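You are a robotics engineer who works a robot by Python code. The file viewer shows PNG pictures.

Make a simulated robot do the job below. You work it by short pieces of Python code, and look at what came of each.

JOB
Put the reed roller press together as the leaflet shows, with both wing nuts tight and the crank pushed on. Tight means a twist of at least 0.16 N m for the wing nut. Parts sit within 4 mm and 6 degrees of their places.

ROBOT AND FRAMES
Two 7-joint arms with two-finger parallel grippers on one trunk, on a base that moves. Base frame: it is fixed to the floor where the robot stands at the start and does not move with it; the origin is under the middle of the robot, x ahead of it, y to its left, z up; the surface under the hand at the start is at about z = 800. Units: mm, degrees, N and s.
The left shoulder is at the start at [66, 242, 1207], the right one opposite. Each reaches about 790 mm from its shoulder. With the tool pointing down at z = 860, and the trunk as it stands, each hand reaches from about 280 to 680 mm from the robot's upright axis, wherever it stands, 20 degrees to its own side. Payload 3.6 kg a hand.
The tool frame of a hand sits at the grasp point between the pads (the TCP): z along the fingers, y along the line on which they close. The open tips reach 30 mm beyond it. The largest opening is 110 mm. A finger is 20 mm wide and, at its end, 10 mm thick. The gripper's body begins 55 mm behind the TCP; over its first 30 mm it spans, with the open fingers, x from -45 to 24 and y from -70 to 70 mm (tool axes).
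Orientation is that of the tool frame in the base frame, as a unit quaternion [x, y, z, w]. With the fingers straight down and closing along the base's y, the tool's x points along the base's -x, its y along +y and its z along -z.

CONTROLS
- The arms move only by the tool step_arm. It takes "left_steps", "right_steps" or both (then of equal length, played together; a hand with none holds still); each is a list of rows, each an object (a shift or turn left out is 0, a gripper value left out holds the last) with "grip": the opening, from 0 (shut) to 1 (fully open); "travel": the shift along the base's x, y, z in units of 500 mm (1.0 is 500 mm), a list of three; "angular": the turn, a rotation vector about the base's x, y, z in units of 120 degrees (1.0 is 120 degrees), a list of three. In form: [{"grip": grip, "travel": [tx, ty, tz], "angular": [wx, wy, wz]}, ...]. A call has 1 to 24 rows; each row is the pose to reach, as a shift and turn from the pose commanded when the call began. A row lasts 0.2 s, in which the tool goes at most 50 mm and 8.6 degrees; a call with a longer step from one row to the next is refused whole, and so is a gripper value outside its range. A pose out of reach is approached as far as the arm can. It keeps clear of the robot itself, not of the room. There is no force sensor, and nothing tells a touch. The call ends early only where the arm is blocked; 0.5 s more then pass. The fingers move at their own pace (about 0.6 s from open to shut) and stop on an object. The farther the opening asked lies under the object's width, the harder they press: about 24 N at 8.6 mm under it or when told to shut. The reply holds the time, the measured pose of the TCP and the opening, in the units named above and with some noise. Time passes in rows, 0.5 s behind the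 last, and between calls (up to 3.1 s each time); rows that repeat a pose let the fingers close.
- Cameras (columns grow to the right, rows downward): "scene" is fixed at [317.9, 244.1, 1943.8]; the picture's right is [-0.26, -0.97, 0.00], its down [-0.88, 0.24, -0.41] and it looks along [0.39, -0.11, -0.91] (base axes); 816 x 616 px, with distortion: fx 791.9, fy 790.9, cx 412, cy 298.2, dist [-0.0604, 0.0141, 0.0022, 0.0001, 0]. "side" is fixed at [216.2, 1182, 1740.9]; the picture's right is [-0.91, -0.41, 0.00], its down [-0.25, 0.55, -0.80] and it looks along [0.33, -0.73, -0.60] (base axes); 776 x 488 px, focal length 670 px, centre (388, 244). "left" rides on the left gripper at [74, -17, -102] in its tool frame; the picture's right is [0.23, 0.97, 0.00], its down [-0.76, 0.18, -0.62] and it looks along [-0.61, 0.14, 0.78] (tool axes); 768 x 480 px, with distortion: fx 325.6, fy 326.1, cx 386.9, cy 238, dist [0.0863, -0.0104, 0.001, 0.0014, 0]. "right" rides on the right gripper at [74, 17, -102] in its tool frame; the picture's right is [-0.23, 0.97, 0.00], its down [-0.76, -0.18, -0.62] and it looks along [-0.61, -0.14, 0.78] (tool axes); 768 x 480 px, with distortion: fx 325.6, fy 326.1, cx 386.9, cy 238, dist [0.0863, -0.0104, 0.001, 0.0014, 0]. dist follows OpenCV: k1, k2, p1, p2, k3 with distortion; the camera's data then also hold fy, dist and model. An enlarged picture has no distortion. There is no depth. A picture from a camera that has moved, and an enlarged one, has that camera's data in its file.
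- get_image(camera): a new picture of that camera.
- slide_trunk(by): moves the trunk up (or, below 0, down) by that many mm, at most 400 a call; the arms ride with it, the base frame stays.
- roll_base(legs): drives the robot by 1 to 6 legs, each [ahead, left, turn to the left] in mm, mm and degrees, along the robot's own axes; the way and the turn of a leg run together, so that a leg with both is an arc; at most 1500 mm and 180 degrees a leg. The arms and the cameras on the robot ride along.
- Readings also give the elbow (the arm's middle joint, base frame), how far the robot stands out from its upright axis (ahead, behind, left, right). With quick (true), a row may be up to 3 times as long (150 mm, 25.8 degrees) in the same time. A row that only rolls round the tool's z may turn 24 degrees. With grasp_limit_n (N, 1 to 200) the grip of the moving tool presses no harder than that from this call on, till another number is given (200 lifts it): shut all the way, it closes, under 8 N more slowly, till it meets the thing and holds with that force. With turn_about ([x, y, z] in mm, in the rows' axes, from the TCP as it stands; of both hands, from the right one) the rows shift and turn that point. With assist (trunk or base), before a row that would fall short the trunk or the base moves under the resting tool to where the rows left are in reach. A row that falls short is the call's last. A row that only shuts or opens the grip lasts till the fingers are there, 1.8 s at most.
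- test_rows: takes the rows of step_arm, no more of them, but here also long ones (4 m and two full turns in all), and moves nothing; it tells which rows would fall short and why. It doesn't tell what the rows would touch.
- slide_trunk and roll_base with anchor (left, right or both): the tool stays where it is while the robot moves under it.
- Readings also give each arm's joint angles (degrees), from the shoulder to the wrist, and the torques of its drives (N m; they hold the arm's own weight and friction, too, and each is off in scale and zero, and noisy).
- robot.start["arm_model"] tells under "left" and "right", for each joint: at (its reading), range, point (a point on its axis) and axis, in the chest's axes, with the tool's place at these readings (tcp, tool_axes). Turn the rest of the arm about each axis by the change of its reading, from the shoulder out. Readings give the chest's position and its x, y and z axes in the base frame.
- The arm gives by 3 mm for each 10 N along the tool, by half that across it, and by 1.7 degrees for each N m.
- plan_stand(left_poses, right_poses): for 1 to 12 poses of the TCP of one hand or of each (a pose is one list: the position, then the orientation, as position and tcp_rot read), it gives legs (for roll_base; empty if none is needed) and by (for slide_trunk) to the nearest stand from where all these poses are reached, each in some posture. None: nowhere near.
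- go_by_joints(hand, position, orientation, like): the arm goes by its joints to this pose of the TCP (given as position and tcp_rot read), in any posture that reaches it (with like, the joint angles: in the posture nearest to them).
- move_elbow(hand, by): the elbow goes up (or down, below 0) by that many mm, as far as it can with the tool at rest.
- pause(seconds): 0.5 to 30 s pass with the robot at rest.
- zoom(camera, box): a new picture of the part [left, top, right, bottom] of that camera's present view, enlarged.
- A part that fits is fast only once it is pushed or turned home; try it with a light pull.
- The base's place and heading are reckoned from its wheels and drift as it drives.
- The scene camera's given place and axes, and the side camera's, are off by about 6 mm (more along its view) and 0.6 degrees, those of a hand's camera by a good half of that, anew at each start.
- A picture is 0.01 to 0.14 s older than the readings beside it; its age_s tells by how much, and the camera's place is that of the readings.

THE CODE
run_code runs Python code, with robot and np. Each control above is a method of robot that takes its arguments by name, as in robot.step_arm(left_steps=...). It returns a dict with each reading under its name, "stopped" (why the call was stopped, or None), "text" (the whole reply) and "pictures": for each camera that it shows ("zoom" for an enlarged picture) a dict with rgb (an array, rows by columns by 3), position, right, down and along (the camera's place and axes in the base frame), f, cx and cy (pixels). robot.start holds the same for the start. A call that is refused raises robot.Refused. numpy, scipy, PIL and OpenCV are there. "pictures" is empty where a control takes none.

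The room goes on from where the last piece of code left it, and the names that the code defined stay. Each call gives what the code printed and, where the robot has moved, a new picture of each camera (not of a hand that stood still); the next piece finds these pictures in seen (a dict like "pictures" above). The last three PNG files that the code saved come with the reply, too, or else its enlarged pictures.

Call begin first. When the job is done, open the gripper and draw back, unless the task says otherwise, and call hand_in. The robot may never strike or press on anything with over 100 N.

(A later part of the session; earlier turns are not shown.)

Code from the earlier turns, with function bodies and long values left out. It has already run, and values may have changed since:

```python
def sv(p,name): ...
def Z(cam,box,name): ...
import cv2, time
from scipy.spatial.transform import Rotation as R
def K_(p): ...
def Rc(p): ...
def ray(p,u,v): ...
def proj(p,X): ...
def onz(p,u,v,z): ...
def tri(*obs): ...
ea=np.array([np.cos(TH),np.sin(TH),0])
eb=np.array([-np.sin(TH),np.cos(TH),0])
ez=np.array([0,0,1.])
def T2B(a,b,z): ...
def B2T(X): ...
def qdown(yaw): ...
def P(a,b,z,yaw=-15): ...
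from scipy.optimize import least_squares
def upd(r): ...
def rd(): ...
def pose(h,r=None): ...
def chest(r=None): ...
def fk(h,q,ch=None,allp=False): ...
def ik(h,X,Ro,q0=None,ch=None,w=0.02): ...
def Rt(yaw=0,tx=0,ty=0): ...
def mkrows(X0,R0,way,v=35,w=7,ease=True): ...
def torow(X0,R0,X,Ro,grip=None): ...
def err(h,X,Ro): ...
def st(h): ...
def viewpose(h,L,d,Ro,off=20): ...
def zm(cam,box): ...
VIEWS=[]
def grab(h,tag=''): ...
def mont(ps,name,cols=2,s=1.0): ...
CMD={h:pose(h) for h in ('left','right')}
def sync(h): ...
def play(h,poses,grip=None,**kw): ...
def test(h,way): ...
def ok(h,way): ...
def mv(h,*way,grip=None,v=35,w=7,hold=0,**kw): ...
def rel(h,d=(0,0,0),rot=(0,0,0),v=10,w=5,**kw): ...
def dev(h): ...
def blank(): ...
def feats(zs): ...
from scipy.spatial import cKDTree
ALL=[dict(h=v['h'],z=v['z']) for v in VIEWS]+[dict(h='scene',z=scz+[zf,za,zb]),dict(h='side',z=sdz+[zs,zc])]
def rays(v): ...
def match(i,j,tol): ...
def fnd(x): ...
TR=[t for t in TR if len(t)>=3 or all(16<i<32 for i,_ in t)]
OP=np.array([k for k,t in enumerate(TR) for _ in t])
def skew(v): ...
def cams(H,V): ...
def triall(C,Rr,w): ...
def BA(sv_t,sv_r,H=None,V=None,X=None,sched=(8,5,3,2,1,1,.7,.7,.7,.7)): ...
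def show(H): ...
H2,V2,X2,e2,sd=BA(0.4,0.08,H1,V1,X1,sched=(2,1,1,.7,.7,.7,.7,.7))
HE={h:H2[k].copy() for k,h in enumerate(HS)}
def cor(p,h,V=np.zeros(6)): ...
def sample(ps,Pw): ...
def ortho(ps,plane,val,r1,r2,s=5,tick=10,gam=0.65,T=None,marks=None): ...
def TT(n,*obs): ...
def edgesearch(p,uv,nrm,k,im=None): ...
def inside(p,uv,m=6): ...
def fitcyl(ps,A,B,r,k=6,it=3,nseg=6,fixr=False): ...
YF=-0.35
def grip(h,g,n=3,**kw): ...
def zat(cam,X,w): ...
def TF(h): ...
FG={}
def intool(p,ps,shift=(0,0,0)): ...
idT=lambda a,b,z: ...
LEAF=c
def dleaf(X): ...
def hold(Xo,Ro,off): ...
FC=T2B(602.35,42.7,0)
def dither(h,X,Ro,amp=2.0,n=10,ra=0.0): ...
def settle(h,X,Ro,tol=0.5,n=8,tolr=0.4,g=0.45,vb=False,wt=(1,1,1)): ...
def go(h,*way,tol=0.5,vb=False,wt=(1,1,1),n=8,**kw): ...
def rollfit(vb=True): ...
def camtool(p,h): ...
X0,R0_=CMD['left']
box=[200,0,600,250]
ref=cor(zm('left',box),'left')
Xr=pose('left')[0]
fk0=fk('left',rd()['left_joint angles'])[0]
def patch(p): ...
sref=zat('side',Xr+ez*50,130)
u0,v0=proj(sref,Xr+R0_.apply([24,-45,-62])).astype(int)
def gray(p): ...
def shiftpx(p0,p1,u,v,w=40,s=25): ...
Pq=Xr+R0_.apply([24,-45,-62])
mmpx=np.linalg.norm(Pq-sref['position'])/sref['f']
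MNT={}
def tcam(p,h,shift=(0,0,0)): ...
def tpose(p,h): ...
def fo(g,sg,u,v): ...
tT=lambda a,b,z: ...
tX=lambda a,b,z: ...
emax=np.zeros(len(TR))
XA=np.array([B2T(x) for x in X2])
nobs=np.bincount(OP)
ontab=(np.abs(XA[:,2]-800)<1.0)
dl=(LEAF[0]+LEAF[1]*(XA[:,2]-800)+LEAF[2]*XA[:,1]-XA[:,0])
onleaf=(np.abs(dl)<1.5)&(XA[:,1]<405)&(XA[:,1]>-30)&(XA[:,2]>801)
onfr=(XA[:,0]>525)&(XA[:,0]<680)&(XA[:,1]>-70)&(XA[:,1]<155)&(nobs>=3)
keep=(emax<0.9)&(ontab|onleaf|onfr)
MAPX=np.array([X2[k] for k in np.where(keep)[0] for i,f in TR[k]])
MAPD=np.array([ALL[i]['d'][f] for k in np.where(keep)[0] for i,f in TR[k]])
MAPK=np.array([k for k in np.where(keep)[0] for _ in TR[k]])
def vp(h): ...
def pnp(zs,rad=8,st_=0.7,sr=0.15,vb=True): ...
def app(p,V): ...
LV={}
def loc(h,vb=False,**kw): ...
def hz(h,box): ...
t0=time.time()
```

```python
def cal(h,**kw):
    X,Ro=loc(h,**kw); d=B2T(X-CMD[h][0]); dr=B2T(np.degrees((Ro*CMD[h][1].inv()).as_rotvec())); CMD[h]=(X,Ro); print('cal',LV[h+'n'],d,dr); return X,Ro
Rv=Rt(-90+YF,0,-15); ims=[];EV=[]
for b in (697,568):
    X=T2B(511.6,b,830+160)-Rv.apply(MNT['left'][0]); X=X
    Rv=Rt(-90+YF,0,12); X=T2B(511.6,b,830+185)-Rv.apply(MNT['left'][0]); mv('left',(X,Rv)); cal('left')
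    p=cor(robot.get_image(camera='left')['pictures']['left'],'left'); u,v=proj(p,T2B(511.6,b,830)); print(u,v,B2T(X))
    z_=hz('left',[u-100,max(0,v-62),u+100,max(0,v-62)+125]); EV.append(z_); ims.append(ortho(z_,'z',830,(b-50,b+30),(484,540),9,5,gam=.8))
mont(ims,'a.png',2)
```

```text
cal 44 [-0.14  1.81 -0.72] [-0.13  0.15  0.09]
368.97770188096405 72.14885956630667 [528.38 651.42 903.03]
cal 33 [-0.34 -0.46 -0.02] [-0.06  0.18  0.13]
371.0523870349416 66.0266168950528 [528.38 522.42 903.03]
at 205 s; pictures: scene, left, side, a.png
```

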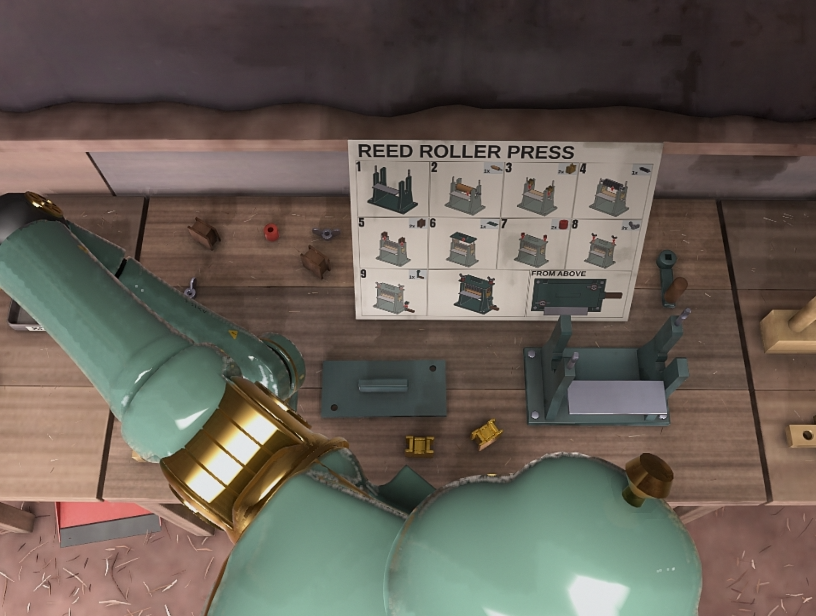

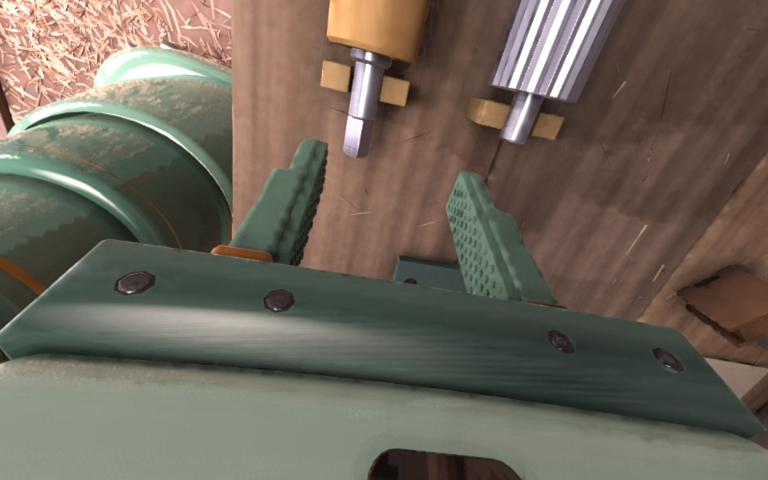

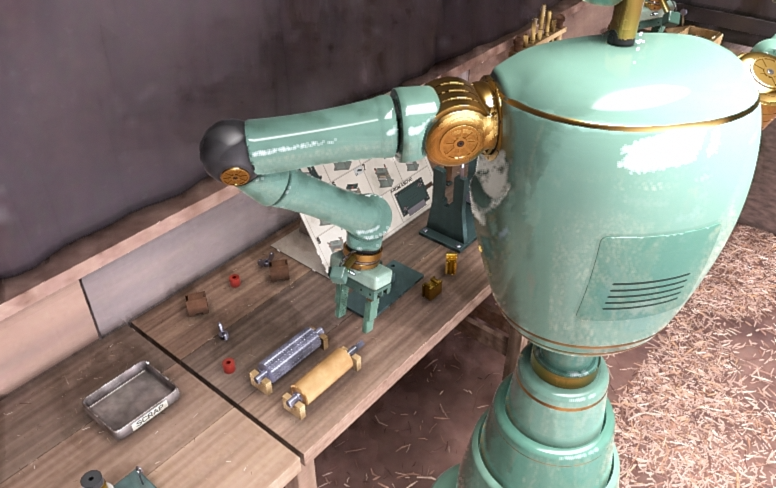

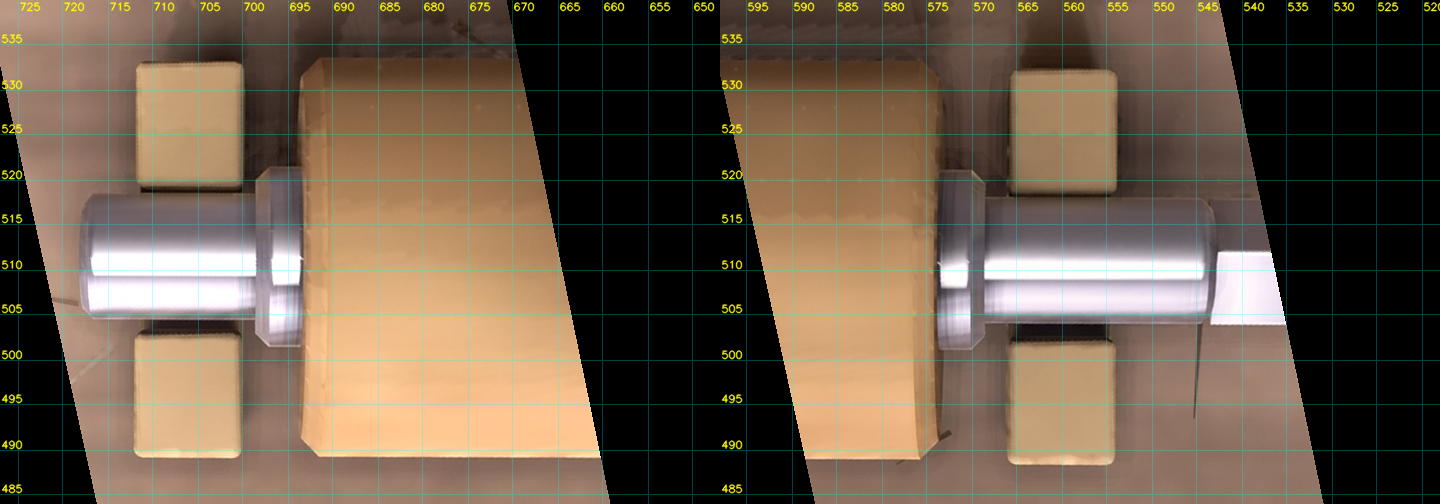

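```python
WC=T2B(511.3,633.5,830); OFFR=np.array([6,0,23.]); Rg=Rt(-90-0.2)
mv('left',hold(WC,Rg,OFFR+[0,0,35])); cal('left')
mv('left',hold(WC,Rg,OFFR),v=8); X,Ro=loc('left',vb=True); print('in tool',Ro.inv().apply(WC-X),dev('left'))
grip('left',0,4); X,Ro=loc('left',vb=True); print('in tool',Ro.inv().apply(WC-X),rd()['left_gripper_width'])
def rollfit(r=22):
    import io,contextlib
    zl=tcam(zm('left',[200,0,600,250]),'left')
    with contextlib.redirect_stdout(io.StringIO()): A,B,r=fitcyl([zl],[-30,0,23],[55,0,23],r,k=8,fixr=True,nseg=10,it=4)
    return A,B,zl
A,B,zl0=rollfit(); print(A,B)
rel('left',(0,0,15),v=4); rel('left',(0,0,70),v=20)
A,B,zl1=rollfit(); print(A,B); st('left')
mont([zl0,zl1],'a.png',2)
```

```text
cal 27 [-0.13 -0.58  1.01] [ 0.24 -0.53 -0.39]
loc left 12 [-0.78  0.74 -0.83] [-0.04 -0.05 -0.09]
in tool [ 5.54 -0.32 22.95] (array([ 0.09, -0.59,  0.  ]), array([-0.07, -0.09, -0.07]))
loc left 13 [ 0.02  0.7  -0.71] [-0.04 -0.06  0.05]
in tool [ 5.53 -0.03 22.68] 43.0
[-30.     0.18  23.03] [55.    0.31 23.04]
[-30.02   0.21  23.14] [55.    0.36 22.91]
left abz [512.   628.02 937.7 ] w 43.0 q [9.5, 113.8, -97.4, 136.2, 4.6, -26.1, 45.1] tq [-0.58, 12.6, -1.29, 0.6, 0.11, 0.06, -0.18] elb [ 564.  692. 1403.]
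at 213 s; pictures: scene, left, side, a.png
```

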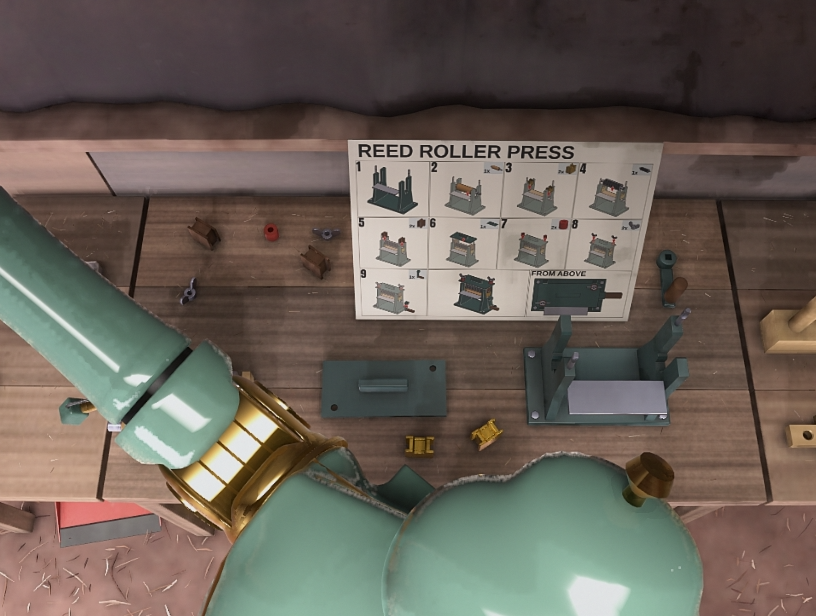

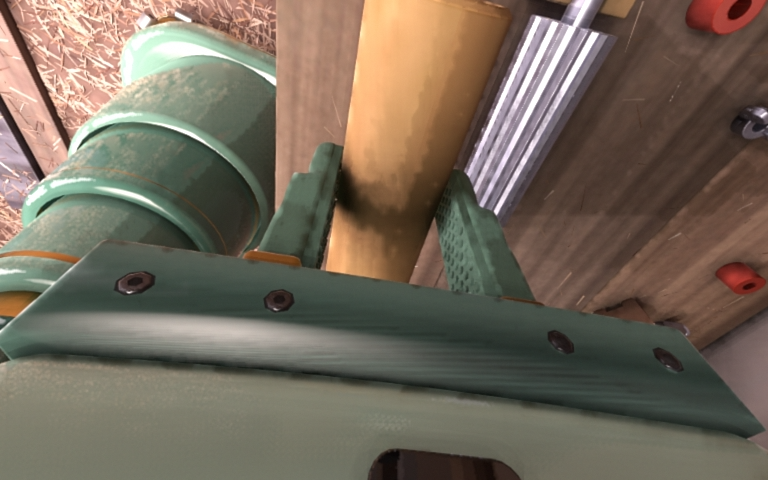

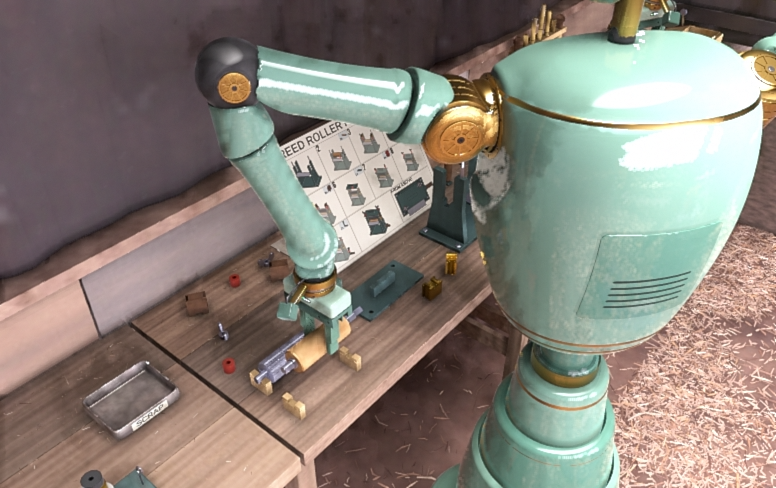

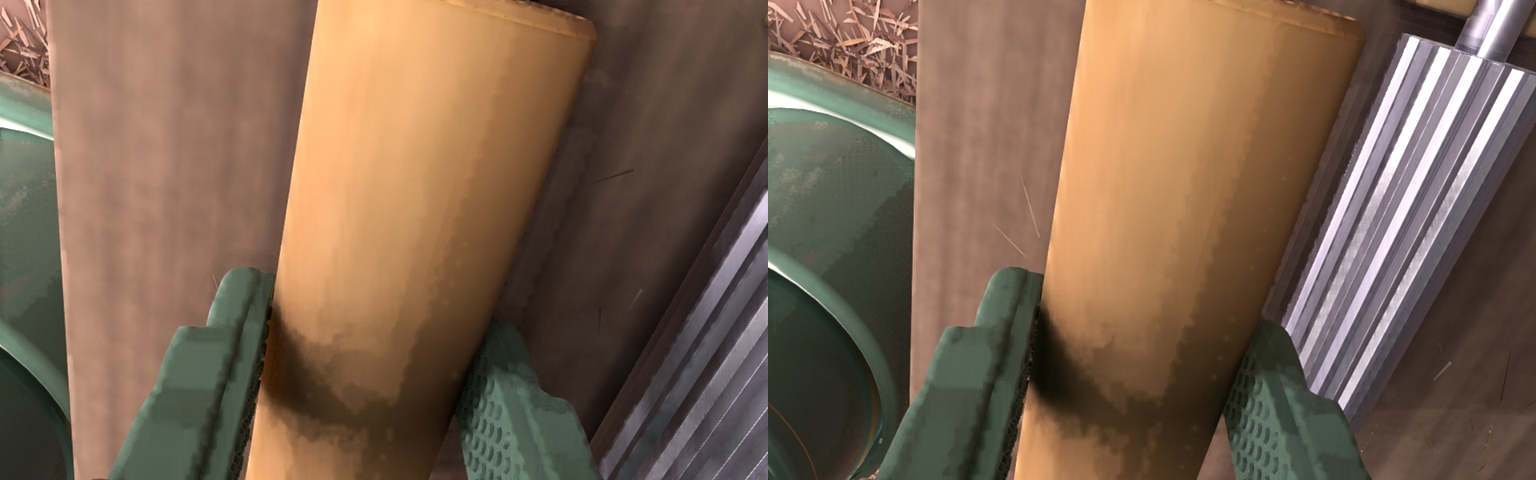

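```python
OFFR=np.array([5.5,0.2,23.0])
mv('left',(T2B(650,600,940),Rg),v=25); st('left')
mv('left',(T2B(670,380,990),Rg),v=25); st('left')
mv('left',(T2B(640,230,1190),Rg),v=25); st('left')
r=upd(robot.slide_trunk(by=-90)); print(r['stopped'],r['chest position']); sync('left'); sync('right'); st('left'); st('right')
print(rollfit()[:2])
RP=Rt(-90+YF,45)
print(test('left',[hold(FC+ez*1075,Rt(-90+YF,20),OFFR),hold(FC+ez*1020,RP,OFFR),hold(FC+ez*900,RP,OFFR)]))
print(test('left',[hold(FC+ez*1075,Rt(-90+YF,45),OFFR),hold(FC+ez*900,RP,OFFR)])); blank()
```

```text
left abz [650.43 601.33 939.9 ] w 43.0 q [-29.6, 122.0, -49.7, 120.4, 33.5, -5.5, 29.0] tq [5.93, 11.81, -1.02, -1.07, 0.08, -0.05, -0.2] elb [ 638.  608. 1420.]
left abz [671.07 379.41 987.5 ] w 43.0 q [-43.8, 146.8, -9.2, 127.4, 87.6, -16.4, 18.9] tq [12.05, 4.6, 0.59, -1.86, 0.05, 0.07, -0.19] elb [ 664.  453. 1459.]
left abz [ 641.52  229.66 1187.7 ] w 43.0 q [-35.3, 136.1, 42.0, 121.2, 140.1, -79.7, 28.8] tq [12.81, 2.95, 5.07, -4.14, 0.0, 0.08, -0.21] elb [ 645.  506. 1479.]
None [297.0, 195.5, 1214.8]
left abz [ 639.98  231.53 1101.  ] w 43.0 q [-19.9, 144.5, 28.2, 126.0, 144.4, -66.1, 19.1] tq [11.93, 3.96, 3.88, -5.11, 0.06, 0.07, -0.16] elb [ 621.  484. 1438.]
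right abz [ 380.12 -200.03 1140.5 ] w 110.1 q [116.5, 61.7, -91.5, 117.6, -118.7, 107.2, -172.2] tq [13.43, -4.45, 5.45, -1.02, -0.54, -0.35, -0.03] elb [  58. -238. 1269.]
(array([-30.  ,   0.16,  22.78]), array([55.  ,  0.33, 23.34]))
left hand would fall short: row 3, 4, 5, 6, 7, 8 (row 3: joint 1, 2 at its end (1 is at the shoulder); short by 10.0 mm and 1.0 degrees; another posture of the arm reaches the last pose; with assist the robot looks for a place from which the rows are in reach)
left hand would fall short: row 3, 4, 5, 6, 7 (row 3: joint 1, 2, 5 at its end (1 is at the shoulder); short by 17.0 mm and 4.0 degrees; another posture of the arm reaches the last pose; with assist the robot looks for a place from which the rows are in reach)
at 222 s; pictures: scene, right, left, side, a.png
```

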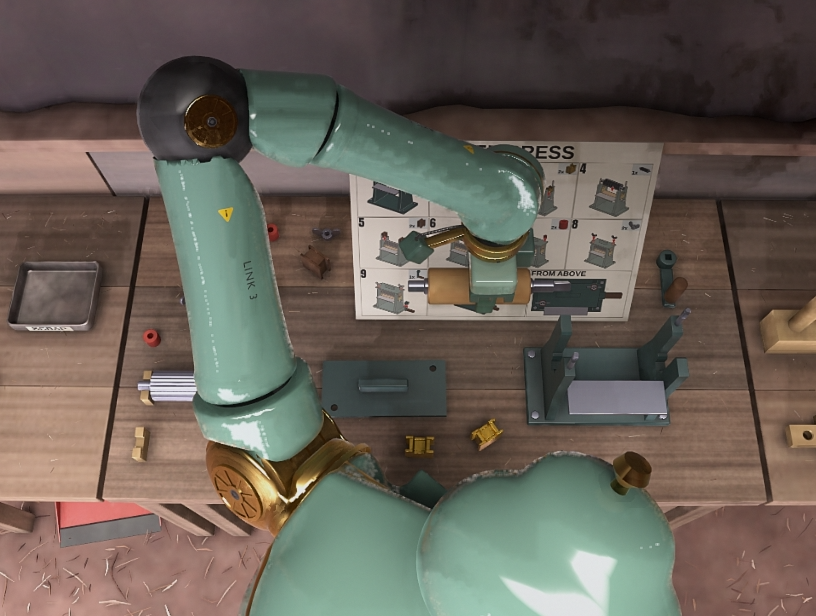

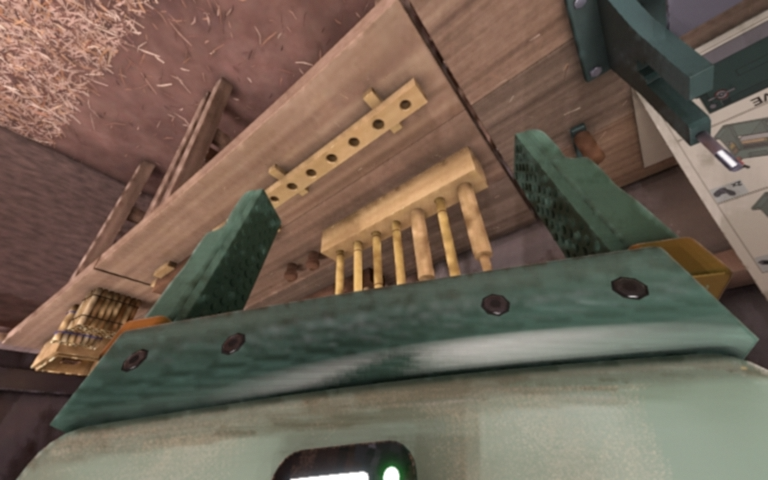

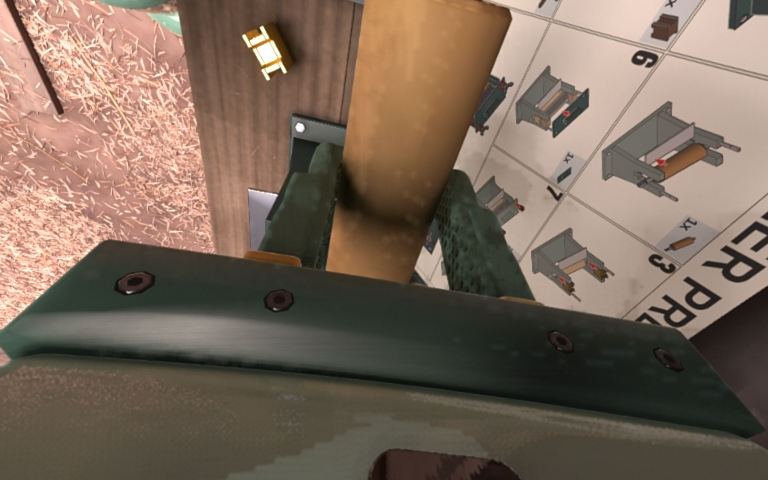

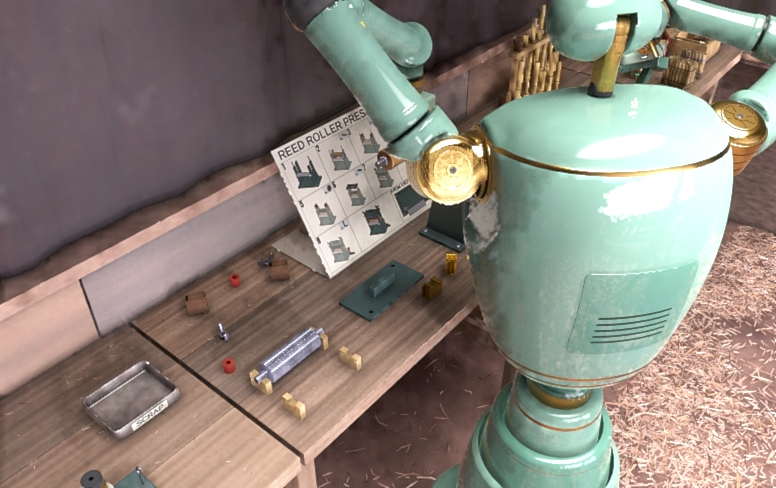

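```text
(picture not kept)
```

```python
def dbox(X,lo,hi): X=B2T(X); return np.linalg.norm(np.maximum(0,np.maximum(np.array(lo)-X,X-np.array(hi))))
def clear(X): return min(dleaf(X),dbox(X,(525,-70,800),(680,155,1025)),945-B2T(X)[0],X[2]-850)
GP=np.array([[x,y,z] for x in(-45,24) for y in(-70,70) for z in(-55,-130)]+[[0,-35,30],[0,35,30],[95,-17,-100]],float)
def pathclr(h,q0,q1,extra=()):
    out=[];dv=[];X0=fk(h,q0)[0];X1=fk(h,q1)[0]
    for s in np.linspace(0,1,25):
        q=np.array(q0)*(1-s)+np.array(q1)*s; X,Ro=fk(h,q); P_=fk(h,q,allp=True)
        out.append(min([clear(X+Ro.apply(g)) for g in list(GP)+list(extra)]+[clear(P_[i])-55 for i in(3,4,5)])); dv.append((np.linalg.norm(X-(X0*(1-s)+X1*s)),np.degrees(np.arccos(-Ro.apply([0,0,1])[2]))))
    return round(min(out)),np.max(dv,0).round()
ex=[np.array([-110,0,23.]),np.array([90,0,23.])]
qc=rd()['left_joint angles']
for tg in [(640,230,1100),(620,150,1120),(600,100,1130),(700,400,1150)]:
    for seed in ([120,40,-120,120,120,-75,60],[150,40,-140,120,140,-60,40],[90,50,-80,120,130,-100,40]):
        q,e=ik('left',T2B(*tg),Rg,seed); print(tg,q.round(),round(e,1),pathclr('left',qc,q,ex))
for tg in [(760,560,1050),(740,620,1000),(760,680,1050),(720,560,950)]:
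    qb,e=ik('left',T2B(*tg),Rg,[-20,110,10,110,130,-70,0]); qa,e2_=ik('left',T2B(*tg),Rg,[90,90,-100,110,130,-70,0]); print(tg,qb.round(),qa.round(),round(e,1),round(e2_,1),pathclr('left',qb,qa,ex))
```

```text
(640, 230, 1100) [ 135.   53. -119.  126.  139.  -96.   44.] 0.0 (52, array([157.,  33.]))
(640, 230, 1100) [ 154.   42. -143.  126.  141.  -75.   28.] 0.0 (35, array([144.,  45.]))
(640, 230, 1100) [ 109.   57.  -88.  126.  142. -118.   59.] 0.0 (50, array([158.,  23.]))
(620, 150, 1120) [ 132.   38. -114.  115.  143.  -94.   46.] 0.0 (37, array([172.,  41.]))
(620, 150, 1120) [ 148.   29. -134.  115.  149.  -75.   30.] 0.0 (40, array([158.,  51.]))
(620, 150, 1120) [ 113.   41.  -91.  115.  143. -115.   61.] 0.0 (44, array([180.,  32.]))
(600, 100, 1130) [ 131.   28. -111.  106.  146.  -94.   48.] 0.0 (39, array([187.,  45.]))
(600, 100, 1130) [ 145.   20. -130.  106.  153.  -77.   31.] 0.0 (48, array([172.,  55.]))
(600, 100, 1130) [ 115.   31.  -92.  106.  144. -113.   63.] 0.0 (35, array([197.,  38.]))
(700, 400, 1150) [ 147.   88. -114.  126.  163. -142.   46.] 0.1 (52, array([157.,  17.]))
(700, 400, 1150) [ 168.   88. -136.  126.  162. -140.   44.] 0.0 (52, array([169.,  22.]))
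(700, 400, 1150) [ 143.   88. -109.  126.  163. -142.   46.] 0.4 (52, array([155.,  16.]))
(760, 560, 1050) [ 26. 130. -50. 114. 138. -65. -42.] [  86.  113.  -78.  114.  130. -110.  -13.] 0.0 0.0 (82, array([22.,  4.]))
(740, 620, 1000) [ 26. 130. -65. 113. 134. -52. -57.] [ 86. 121. -89. 113. 121. -96. -30.] 0.0 0.0 (118, array([15.,  3.]))
(760, 680, 1050) [ 36. 131. -68. 100. 144. -68. -65.] [  86.  122.  -81.  100.  130. -108.  -37.] 0.0 0.0 (115, array([12.,  3.]))
(720, 560, 950) [ 11. 126. -56. 121. 119. -38. -41.] [ 85. 116. -97. 121. 110. -85. -20.] 0.0 0.0 (69, array([23.,  2.]))
at 222 s; pictures: none, as the robot has not moved
```

```python
def gbj(h,X,Ro,like):
    r=upd(robot.go_by_joints(hand=h,position=[float(x) for x in X],orientation=[float(x) for x in Ro.as_quat()],like=[float(x) for x in like]))
    CMD[h]=(X,Ro); print(r['stopped'],dev(h)); return r
Xs=T2B(740,590,1050)
mv('left',(T2B(720,400,1090),Rg),(Xs,Rg),v=25); st('left')
qa,e=ik('left',Xs,Rg,[100,100,-105,110,125,-95,-20]); print(qa.round(),e,pathclr('left',rd()['left_joint angles'],qa,ex))
if pathclr('left',rd()['left_joint angles'],qa,ex)[1][0]<50: gbj('left',Xs,Rg,qa); st('left')
way=[(T2B(720,400,1090),Rg),(T2B(640,230,1100),Rg),hold(FC+ez*1075,Rt(-90+YF,20),OFFR),hold(FC+ez*1020,RP,OFFR),hold(FC+ez*900,RP,OFFR)]
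print(test('left',way)); print(rollfit()[:2]); blank()
```

```text
OFF [ 1.59 -2.03 -2.1 ] [-0.09  0.07  0.25]
left abz [ 741.59  587.97 1047.9 ] w 43.0 q [53.1, 124.5, -63.9, 115.9, 130.3, -82.4, -32.8] tq [1.59, 11.1, 6.23, -2.88, 0.13, -0.05, -0.25] elb [ 498.  714. 1329.]
[  95.  119.  -84.  116.  130. -114.  -15.] 0.005618666489575708 (110, array([8., 1.]))
None (array([ 0.45,  0.67, -0.2 ]), array([-0.18,  0.14,  0.25]))
left abz [ 740.45  590.67 1049.8 ] w 43.0 q [87.9, 118.8, -79.9, 115.6, 130.4, -109.4, -17.9] tq [1.36, 1.96, 6.73, -1.99, 0.13, -0.04, -0.17] elb [ 494.  743. 1239.]
every row is in reach
(array([-30.  ,   0.15,  22.86]), array([55.  ,  0.28, 23.04]))
at 228 s; pictures: scene, left, side, a.png
```

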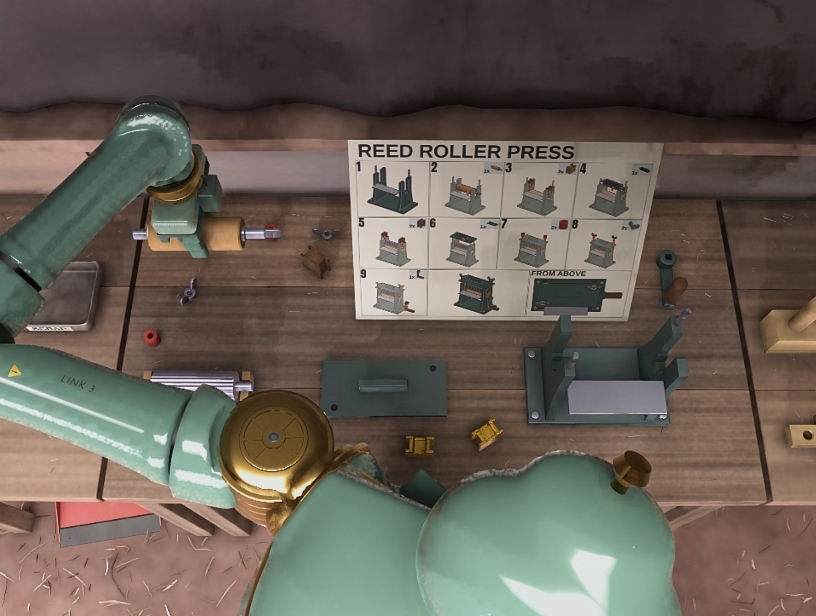

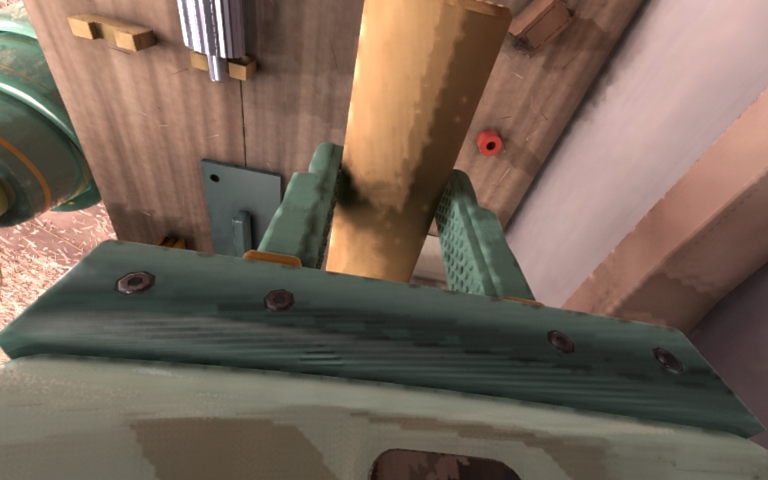

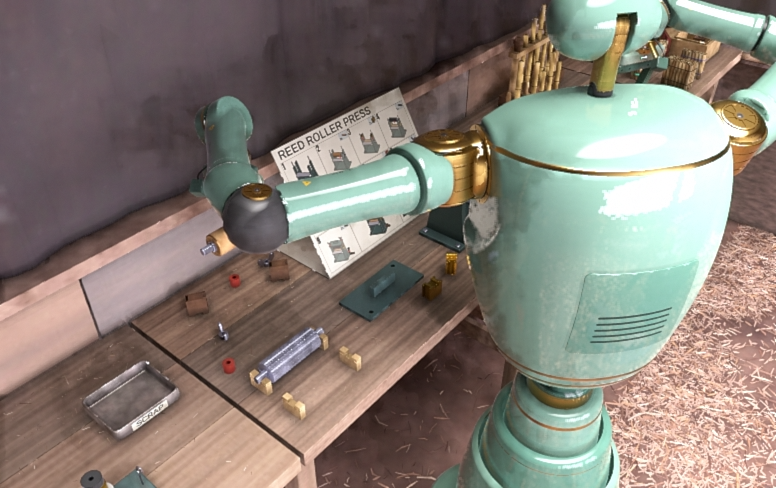

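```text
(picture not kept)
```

```python
for tg,Ro in [((430,-40,1070),Rt(-5,-10,-40)),((440,-40,1080),Rt(-5,-10,-35)),((440,-30,1085),Rt(-8,-10,-28))]:
    t=test('right',[(T2B(*tg),Ro)]); print(t[:160])
    if t.startswith('every'): mv('right',(T2B(*tg),Ro)); break
st('right')
mv('left',*way[:2],v=25); st('left')
mv('left',way[2],v=20,w=4); st('left')
mv('left',way[3],v=10,w=3); st('left'); cal('left'); cal('right'); A,B,_=rollfit(); print(A,B)
mont([zat('scene',FC+ez*980,200),LV['rightz'][1]],'a.png',2)
```

```text
every row is in reach
right abz [ 428.17  -39.73 1069.8 ] w 110.1 q [93.3, 58.6, -86.2, 143.0, -135.1, 69.2, -146.2] tq [11.75, 0.82, 5.23, 0.74, -0.56, -0.77, -0.08] elb [  81. -243. 1205.]
left abz [ 638.31  230.05 1101.  ] w 43.0 q [91.5, 55.0, -67.6, 126.1, 148.5, -134.8, 71.1] tq [13.83, 0.04, 5.84, -2.19, 0.2, 0.02, -0.23] elb [ 710.  496. 1206.]
OFF [-0.91 -2.12  2.12] [-0.12 -0.06  0.11]
left abz [ 609.09   35.04 1098.8 ] w 43.0 q [90.1, 20.0, -67.2, 82.6, 149.3, -132.5, 63.4] tq [19.93, 0.04, 6.41, 0.17, 0.66, 0.45, -0.15] elb [ 689.  312. 1189.]
left abz [ 617.82   36.45 1036.4 ] w 43.0 q [78.7, 19.0, -63.2, 66.2, 159.9, -132.2, 49.0] tq [20.12, 0.08, 6.01, 1.27, 1.27, 0.73, -0.22] elb [ 678.  312. 1128.]
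cal 7 [ 0.1   1.32 -0.15] [-0.15 -0.07 -0.08]
cal 249 [-0.82  1.11 -0.65] [0.18 0.2  0.18]
[-30.01  -0.02  22.52] [55.    0.45 23.29]
at 241 s; pictures: scene, right, left, side, a.png
```

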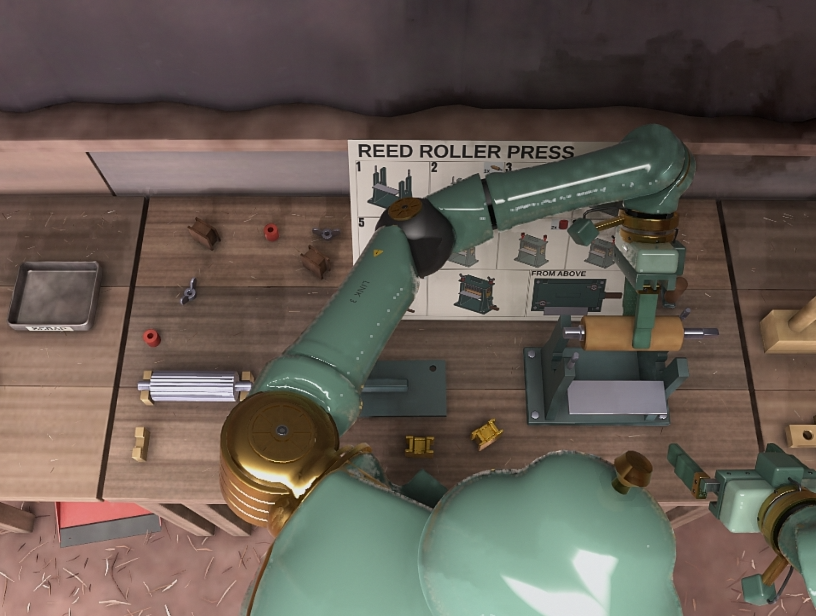

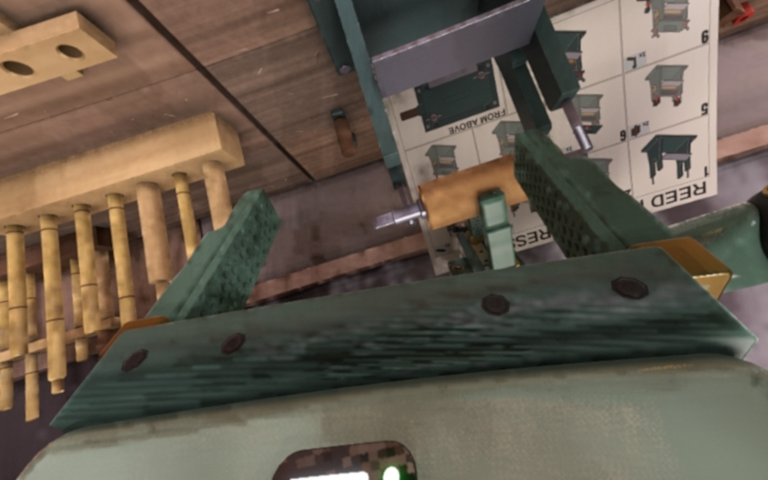

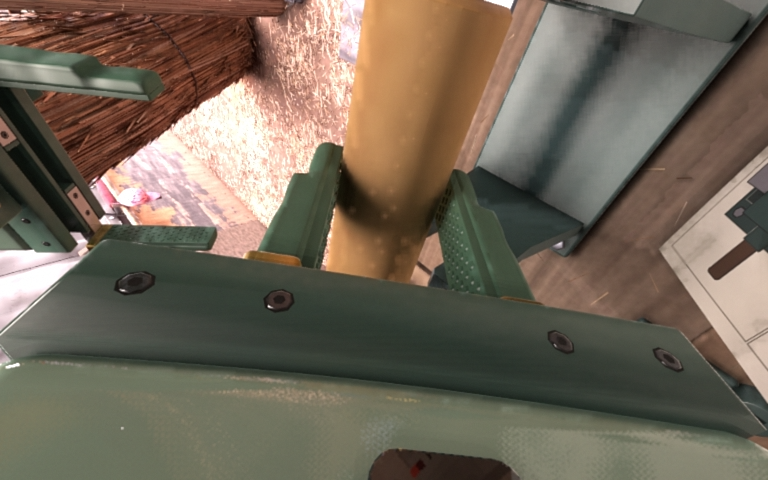

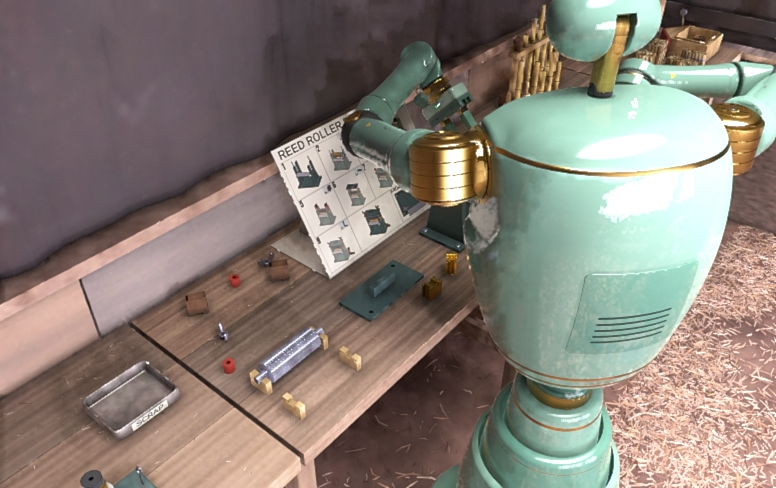

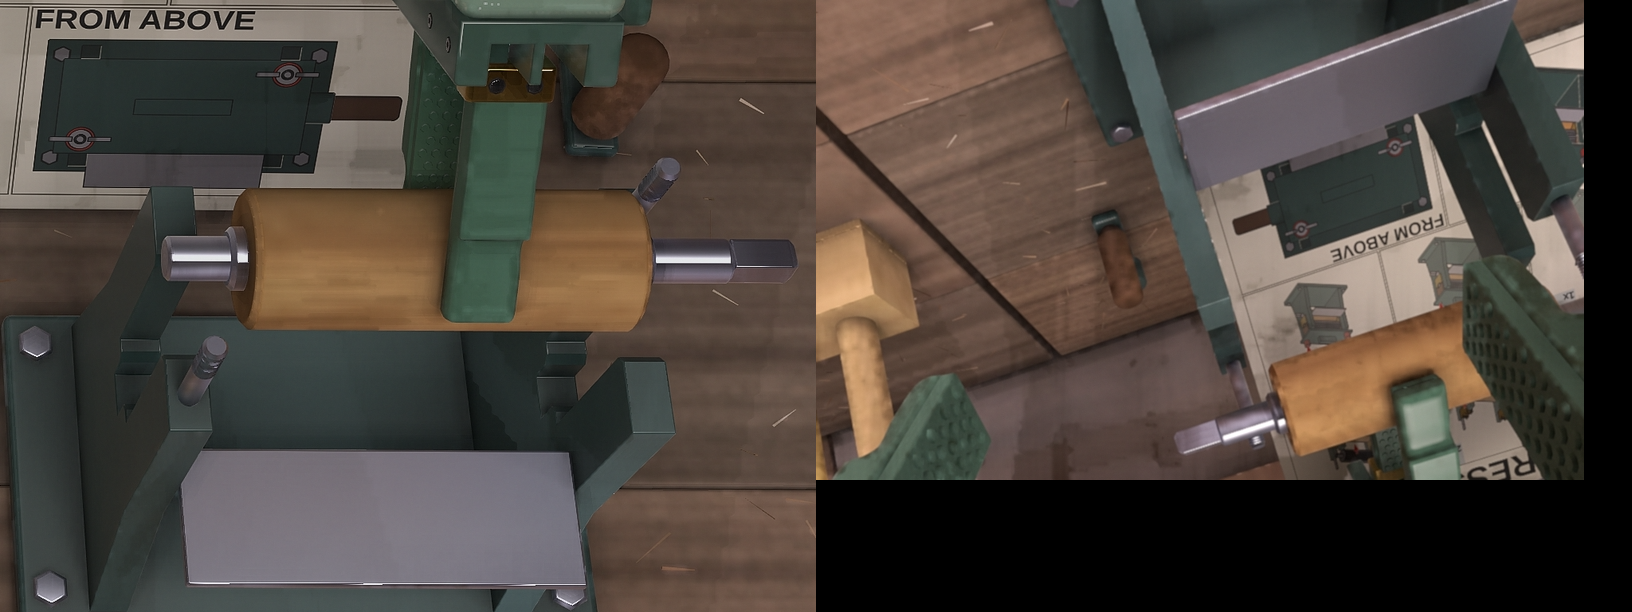

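```python
def rz(X,w,h='right'):
    p=app(cor(robot.get_image(camera=h)['pictures'][h],h),LV[h]); u,v=proj(p,X); hh=round(w*480/768)
    l=int(np.clip(u-w/2,0,768-w)); t=int(np.clip(v-hh/2,0,480-hh)); return hz(h,[l,t,l+w,t+hh])
def rollcheck(r=22,name='a.png'):
    X,Ro=CMD['left']; c=X+Ro.apply(OFFR); ax=Ro.apply([1,0,0]); s_=zat('scene',c,170); r_=rz(c-ax*30,200)
    A,B,_=fitcyl([s_,r_],c-ax*55,c+ax*55,r,k=8,fixr=True,nseg=10,it=4); print('exp',B2T(c-ax*55),B2T(c+ax*55))
    a_,_,z_=B2T(A); r2=rz(c-ax*65,128)
    mont([ortho(r2,'a',a_,(-60,0),(z_-30,z_+30),8,5,gam=.8),ortho(s_,'z',B2T(B)[2],(85,145),(575,635),8,5,gam=.8)],name,2); return A,B
mv('left',hold(FC+ez*997,RP,OFFR),v=6); rollcheck();
```

```text
cyl [602.49 -12.3  997.34] [603.27  97.7  996.96] 22 36 0.08
exp [602.01 -12.3  997.  ] [602.69  97.7  997.  ]
at 242 s; pictures: scene, left, side, a.png
```

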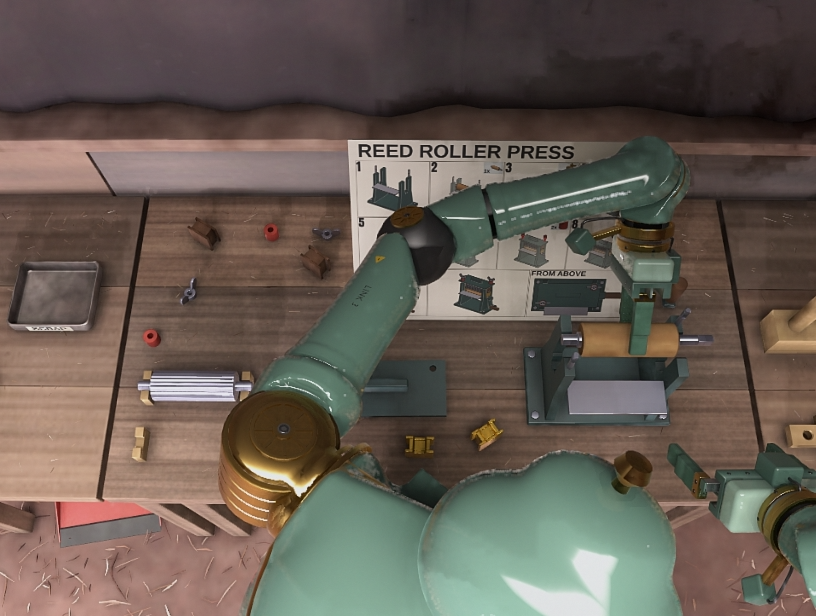

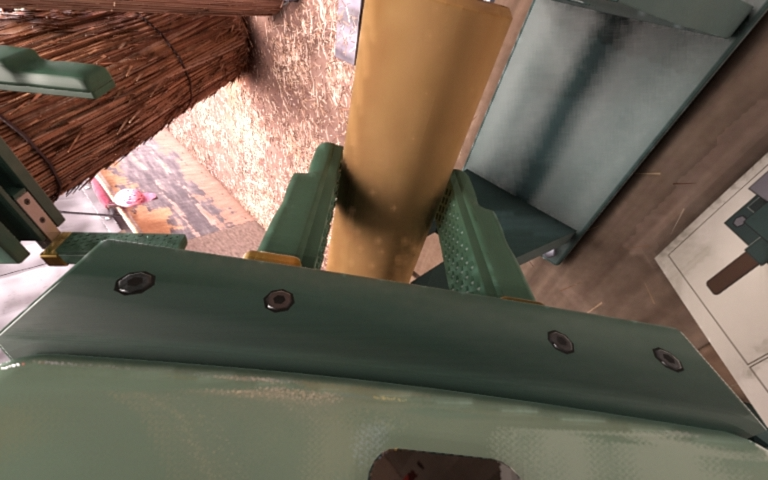

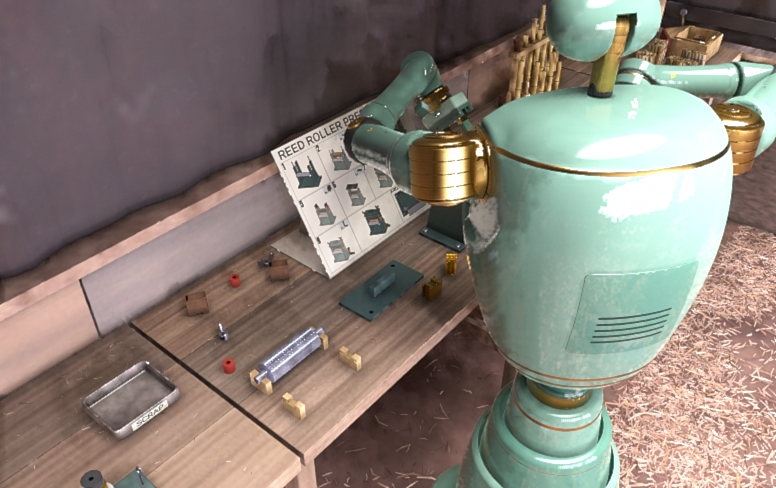

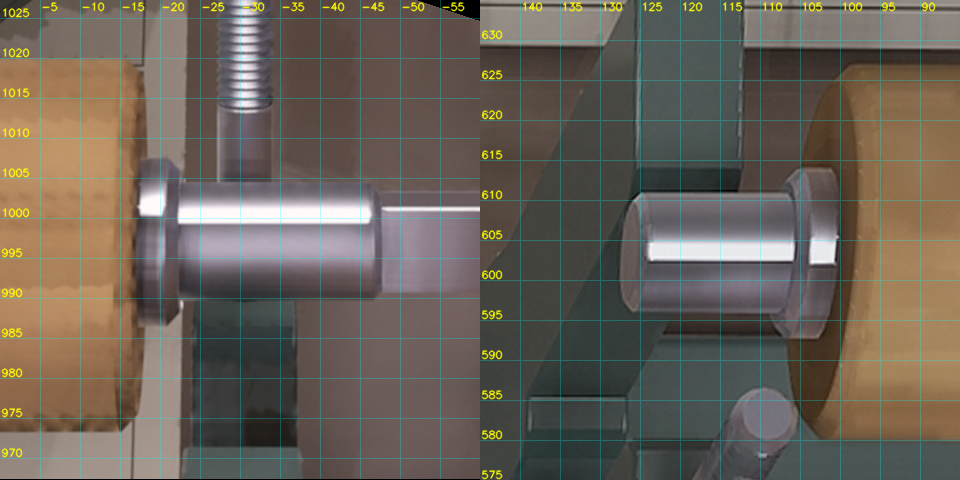

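```python
def armclr(h='left'):
    P_=fk(h,rd()[h+'_joint angles'],allp=True); return [round(dleaf(P_[i])) for i in(3,4,5,6)]
def shiftcmd(h,d): CMD[h]=(CMD[h][0]+T2B(*d),CMD[h][1])
shiftcmd('left',(0.5,-0.2,0))
for z in (975,950,925):
    mv('left',hold(FC+ez*z,RP,OFFR),v=6); print(z,*dev('left'),armclr())
st('left'); rollcheck(); sv(zat('scene',FC+ez*980+ea*60,280),'b.png')
```

```text
975 [-0.27 -1.18  2.2 ] [-0.09 -0.04 -0.18] [184, 144, 122, 136]
950 [-0.9  -1.15  0.3 ] [-0.18 -0.05  0.03] [183, 140, 109, 124]
925 [-0.1  -1.04 -0.  ] [-0.16 -0.13 -0.15] [185, 138, 98, 112]
left abz [618.33  36.07 941.4 ] w 43.0 q [68.2, 14.9, -59.0, 59.0, 145.8, -129.5, 37.8] tq [19.77, -1.27, 5.21, 2.98, 1.13, 0.64, -0.23] elb [ 655.  309. 1079.]
cyl [601.43 -12.3  925.72] [602.29  97.7  925.26] 22 28 0.08
exp [602.01 -12.3  925.  ] [602.69  97.7  925.  ]
at 247 s; pictures: scene, left, side, a.png, b.png
```

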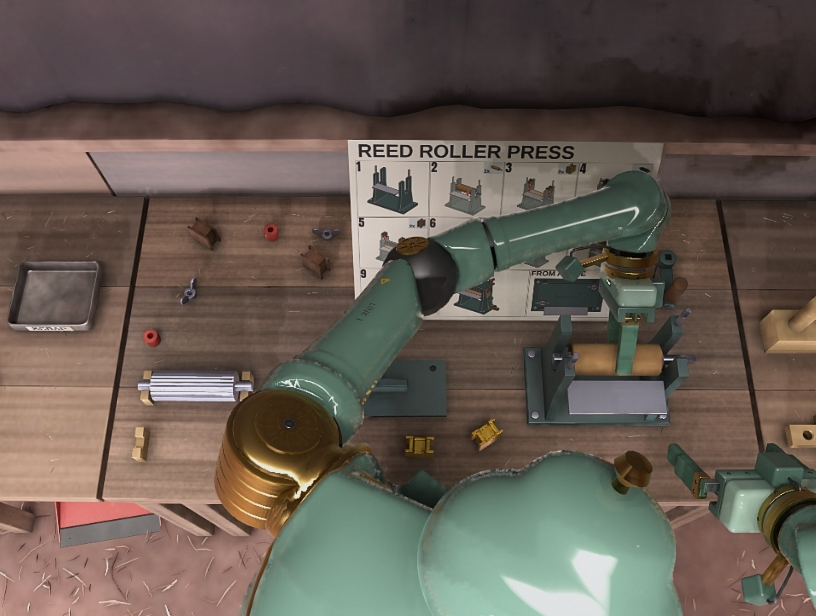

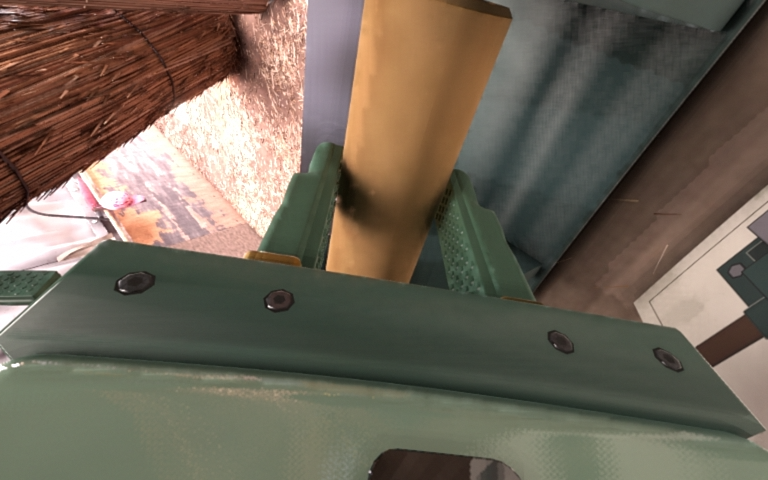

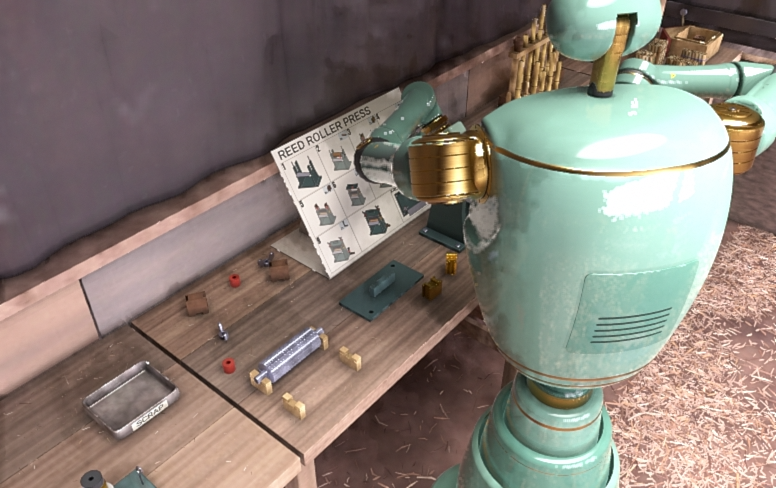

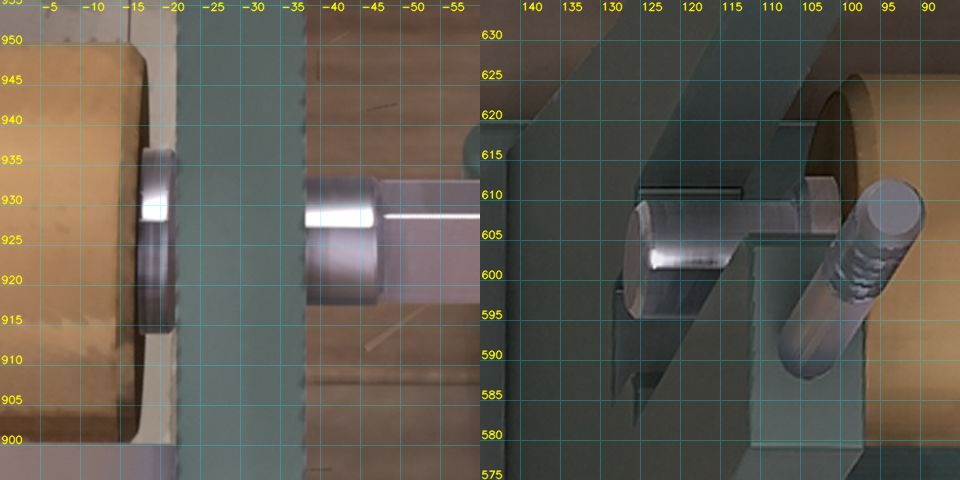

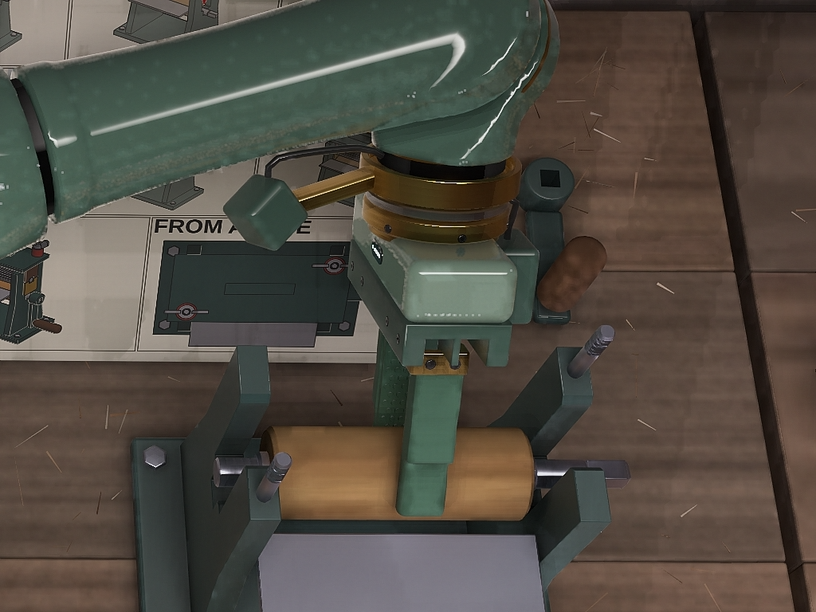

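```python
shiftcmd('left',(-0.5,0,0.4))
for z in (914,908,903,900):
    mv('left',hold(FC+ez*z,RP,OFFR),v=2.5,hold=1); print(z,*dev('left'),armclr(),rd()['left_joint torques'])
rollcheck(); print(rollfit()[:2]); sv(zat('scene',FC+ez*920,170),'b.png')
```

```text
914 [-0.28 -0.36 -0.5 ] [-0.16 -0.13 -0.15] [185, 136, 92, 106] [19.39, -0.88, 4.71, 2.73, 1.17, 0.65, -0.17]
908 [-0.31 -1.82  0.2 ] [-0.16 -0.13 -0.15] [187, 136, 89, 103] [20.05, -0.14, 4.49, 3.01, 1.15, 0.56, -0.21]
903 [ 1.72  0.28 -0.  ] [-0.15 -0.08  0.12] [186, 135, 87, 101] [19.9, -0.93, 4.2, 2.29, 1.22, 0.46, -0.23]
900 [-0.21 -0.65 -0.3 ] [-0.12  0.03  0.01] [187, 135, 84, 98] [19.47, -0.41, 4.58, 2.68, 1.24, 0.41, -0.19]
cyl [602.59 -12.3  900.27] [603.33  97.7  899.77] 22 30 0.14
exp [602.01 -12.3  900.  ] [602.69  97.7  900.  ]
(array([-30.  ,   0.14,  22.48]), array([55.  ,  0.39, 23.31]))
at 252 s; pictures: scene, left, side, a.png, b.png
```

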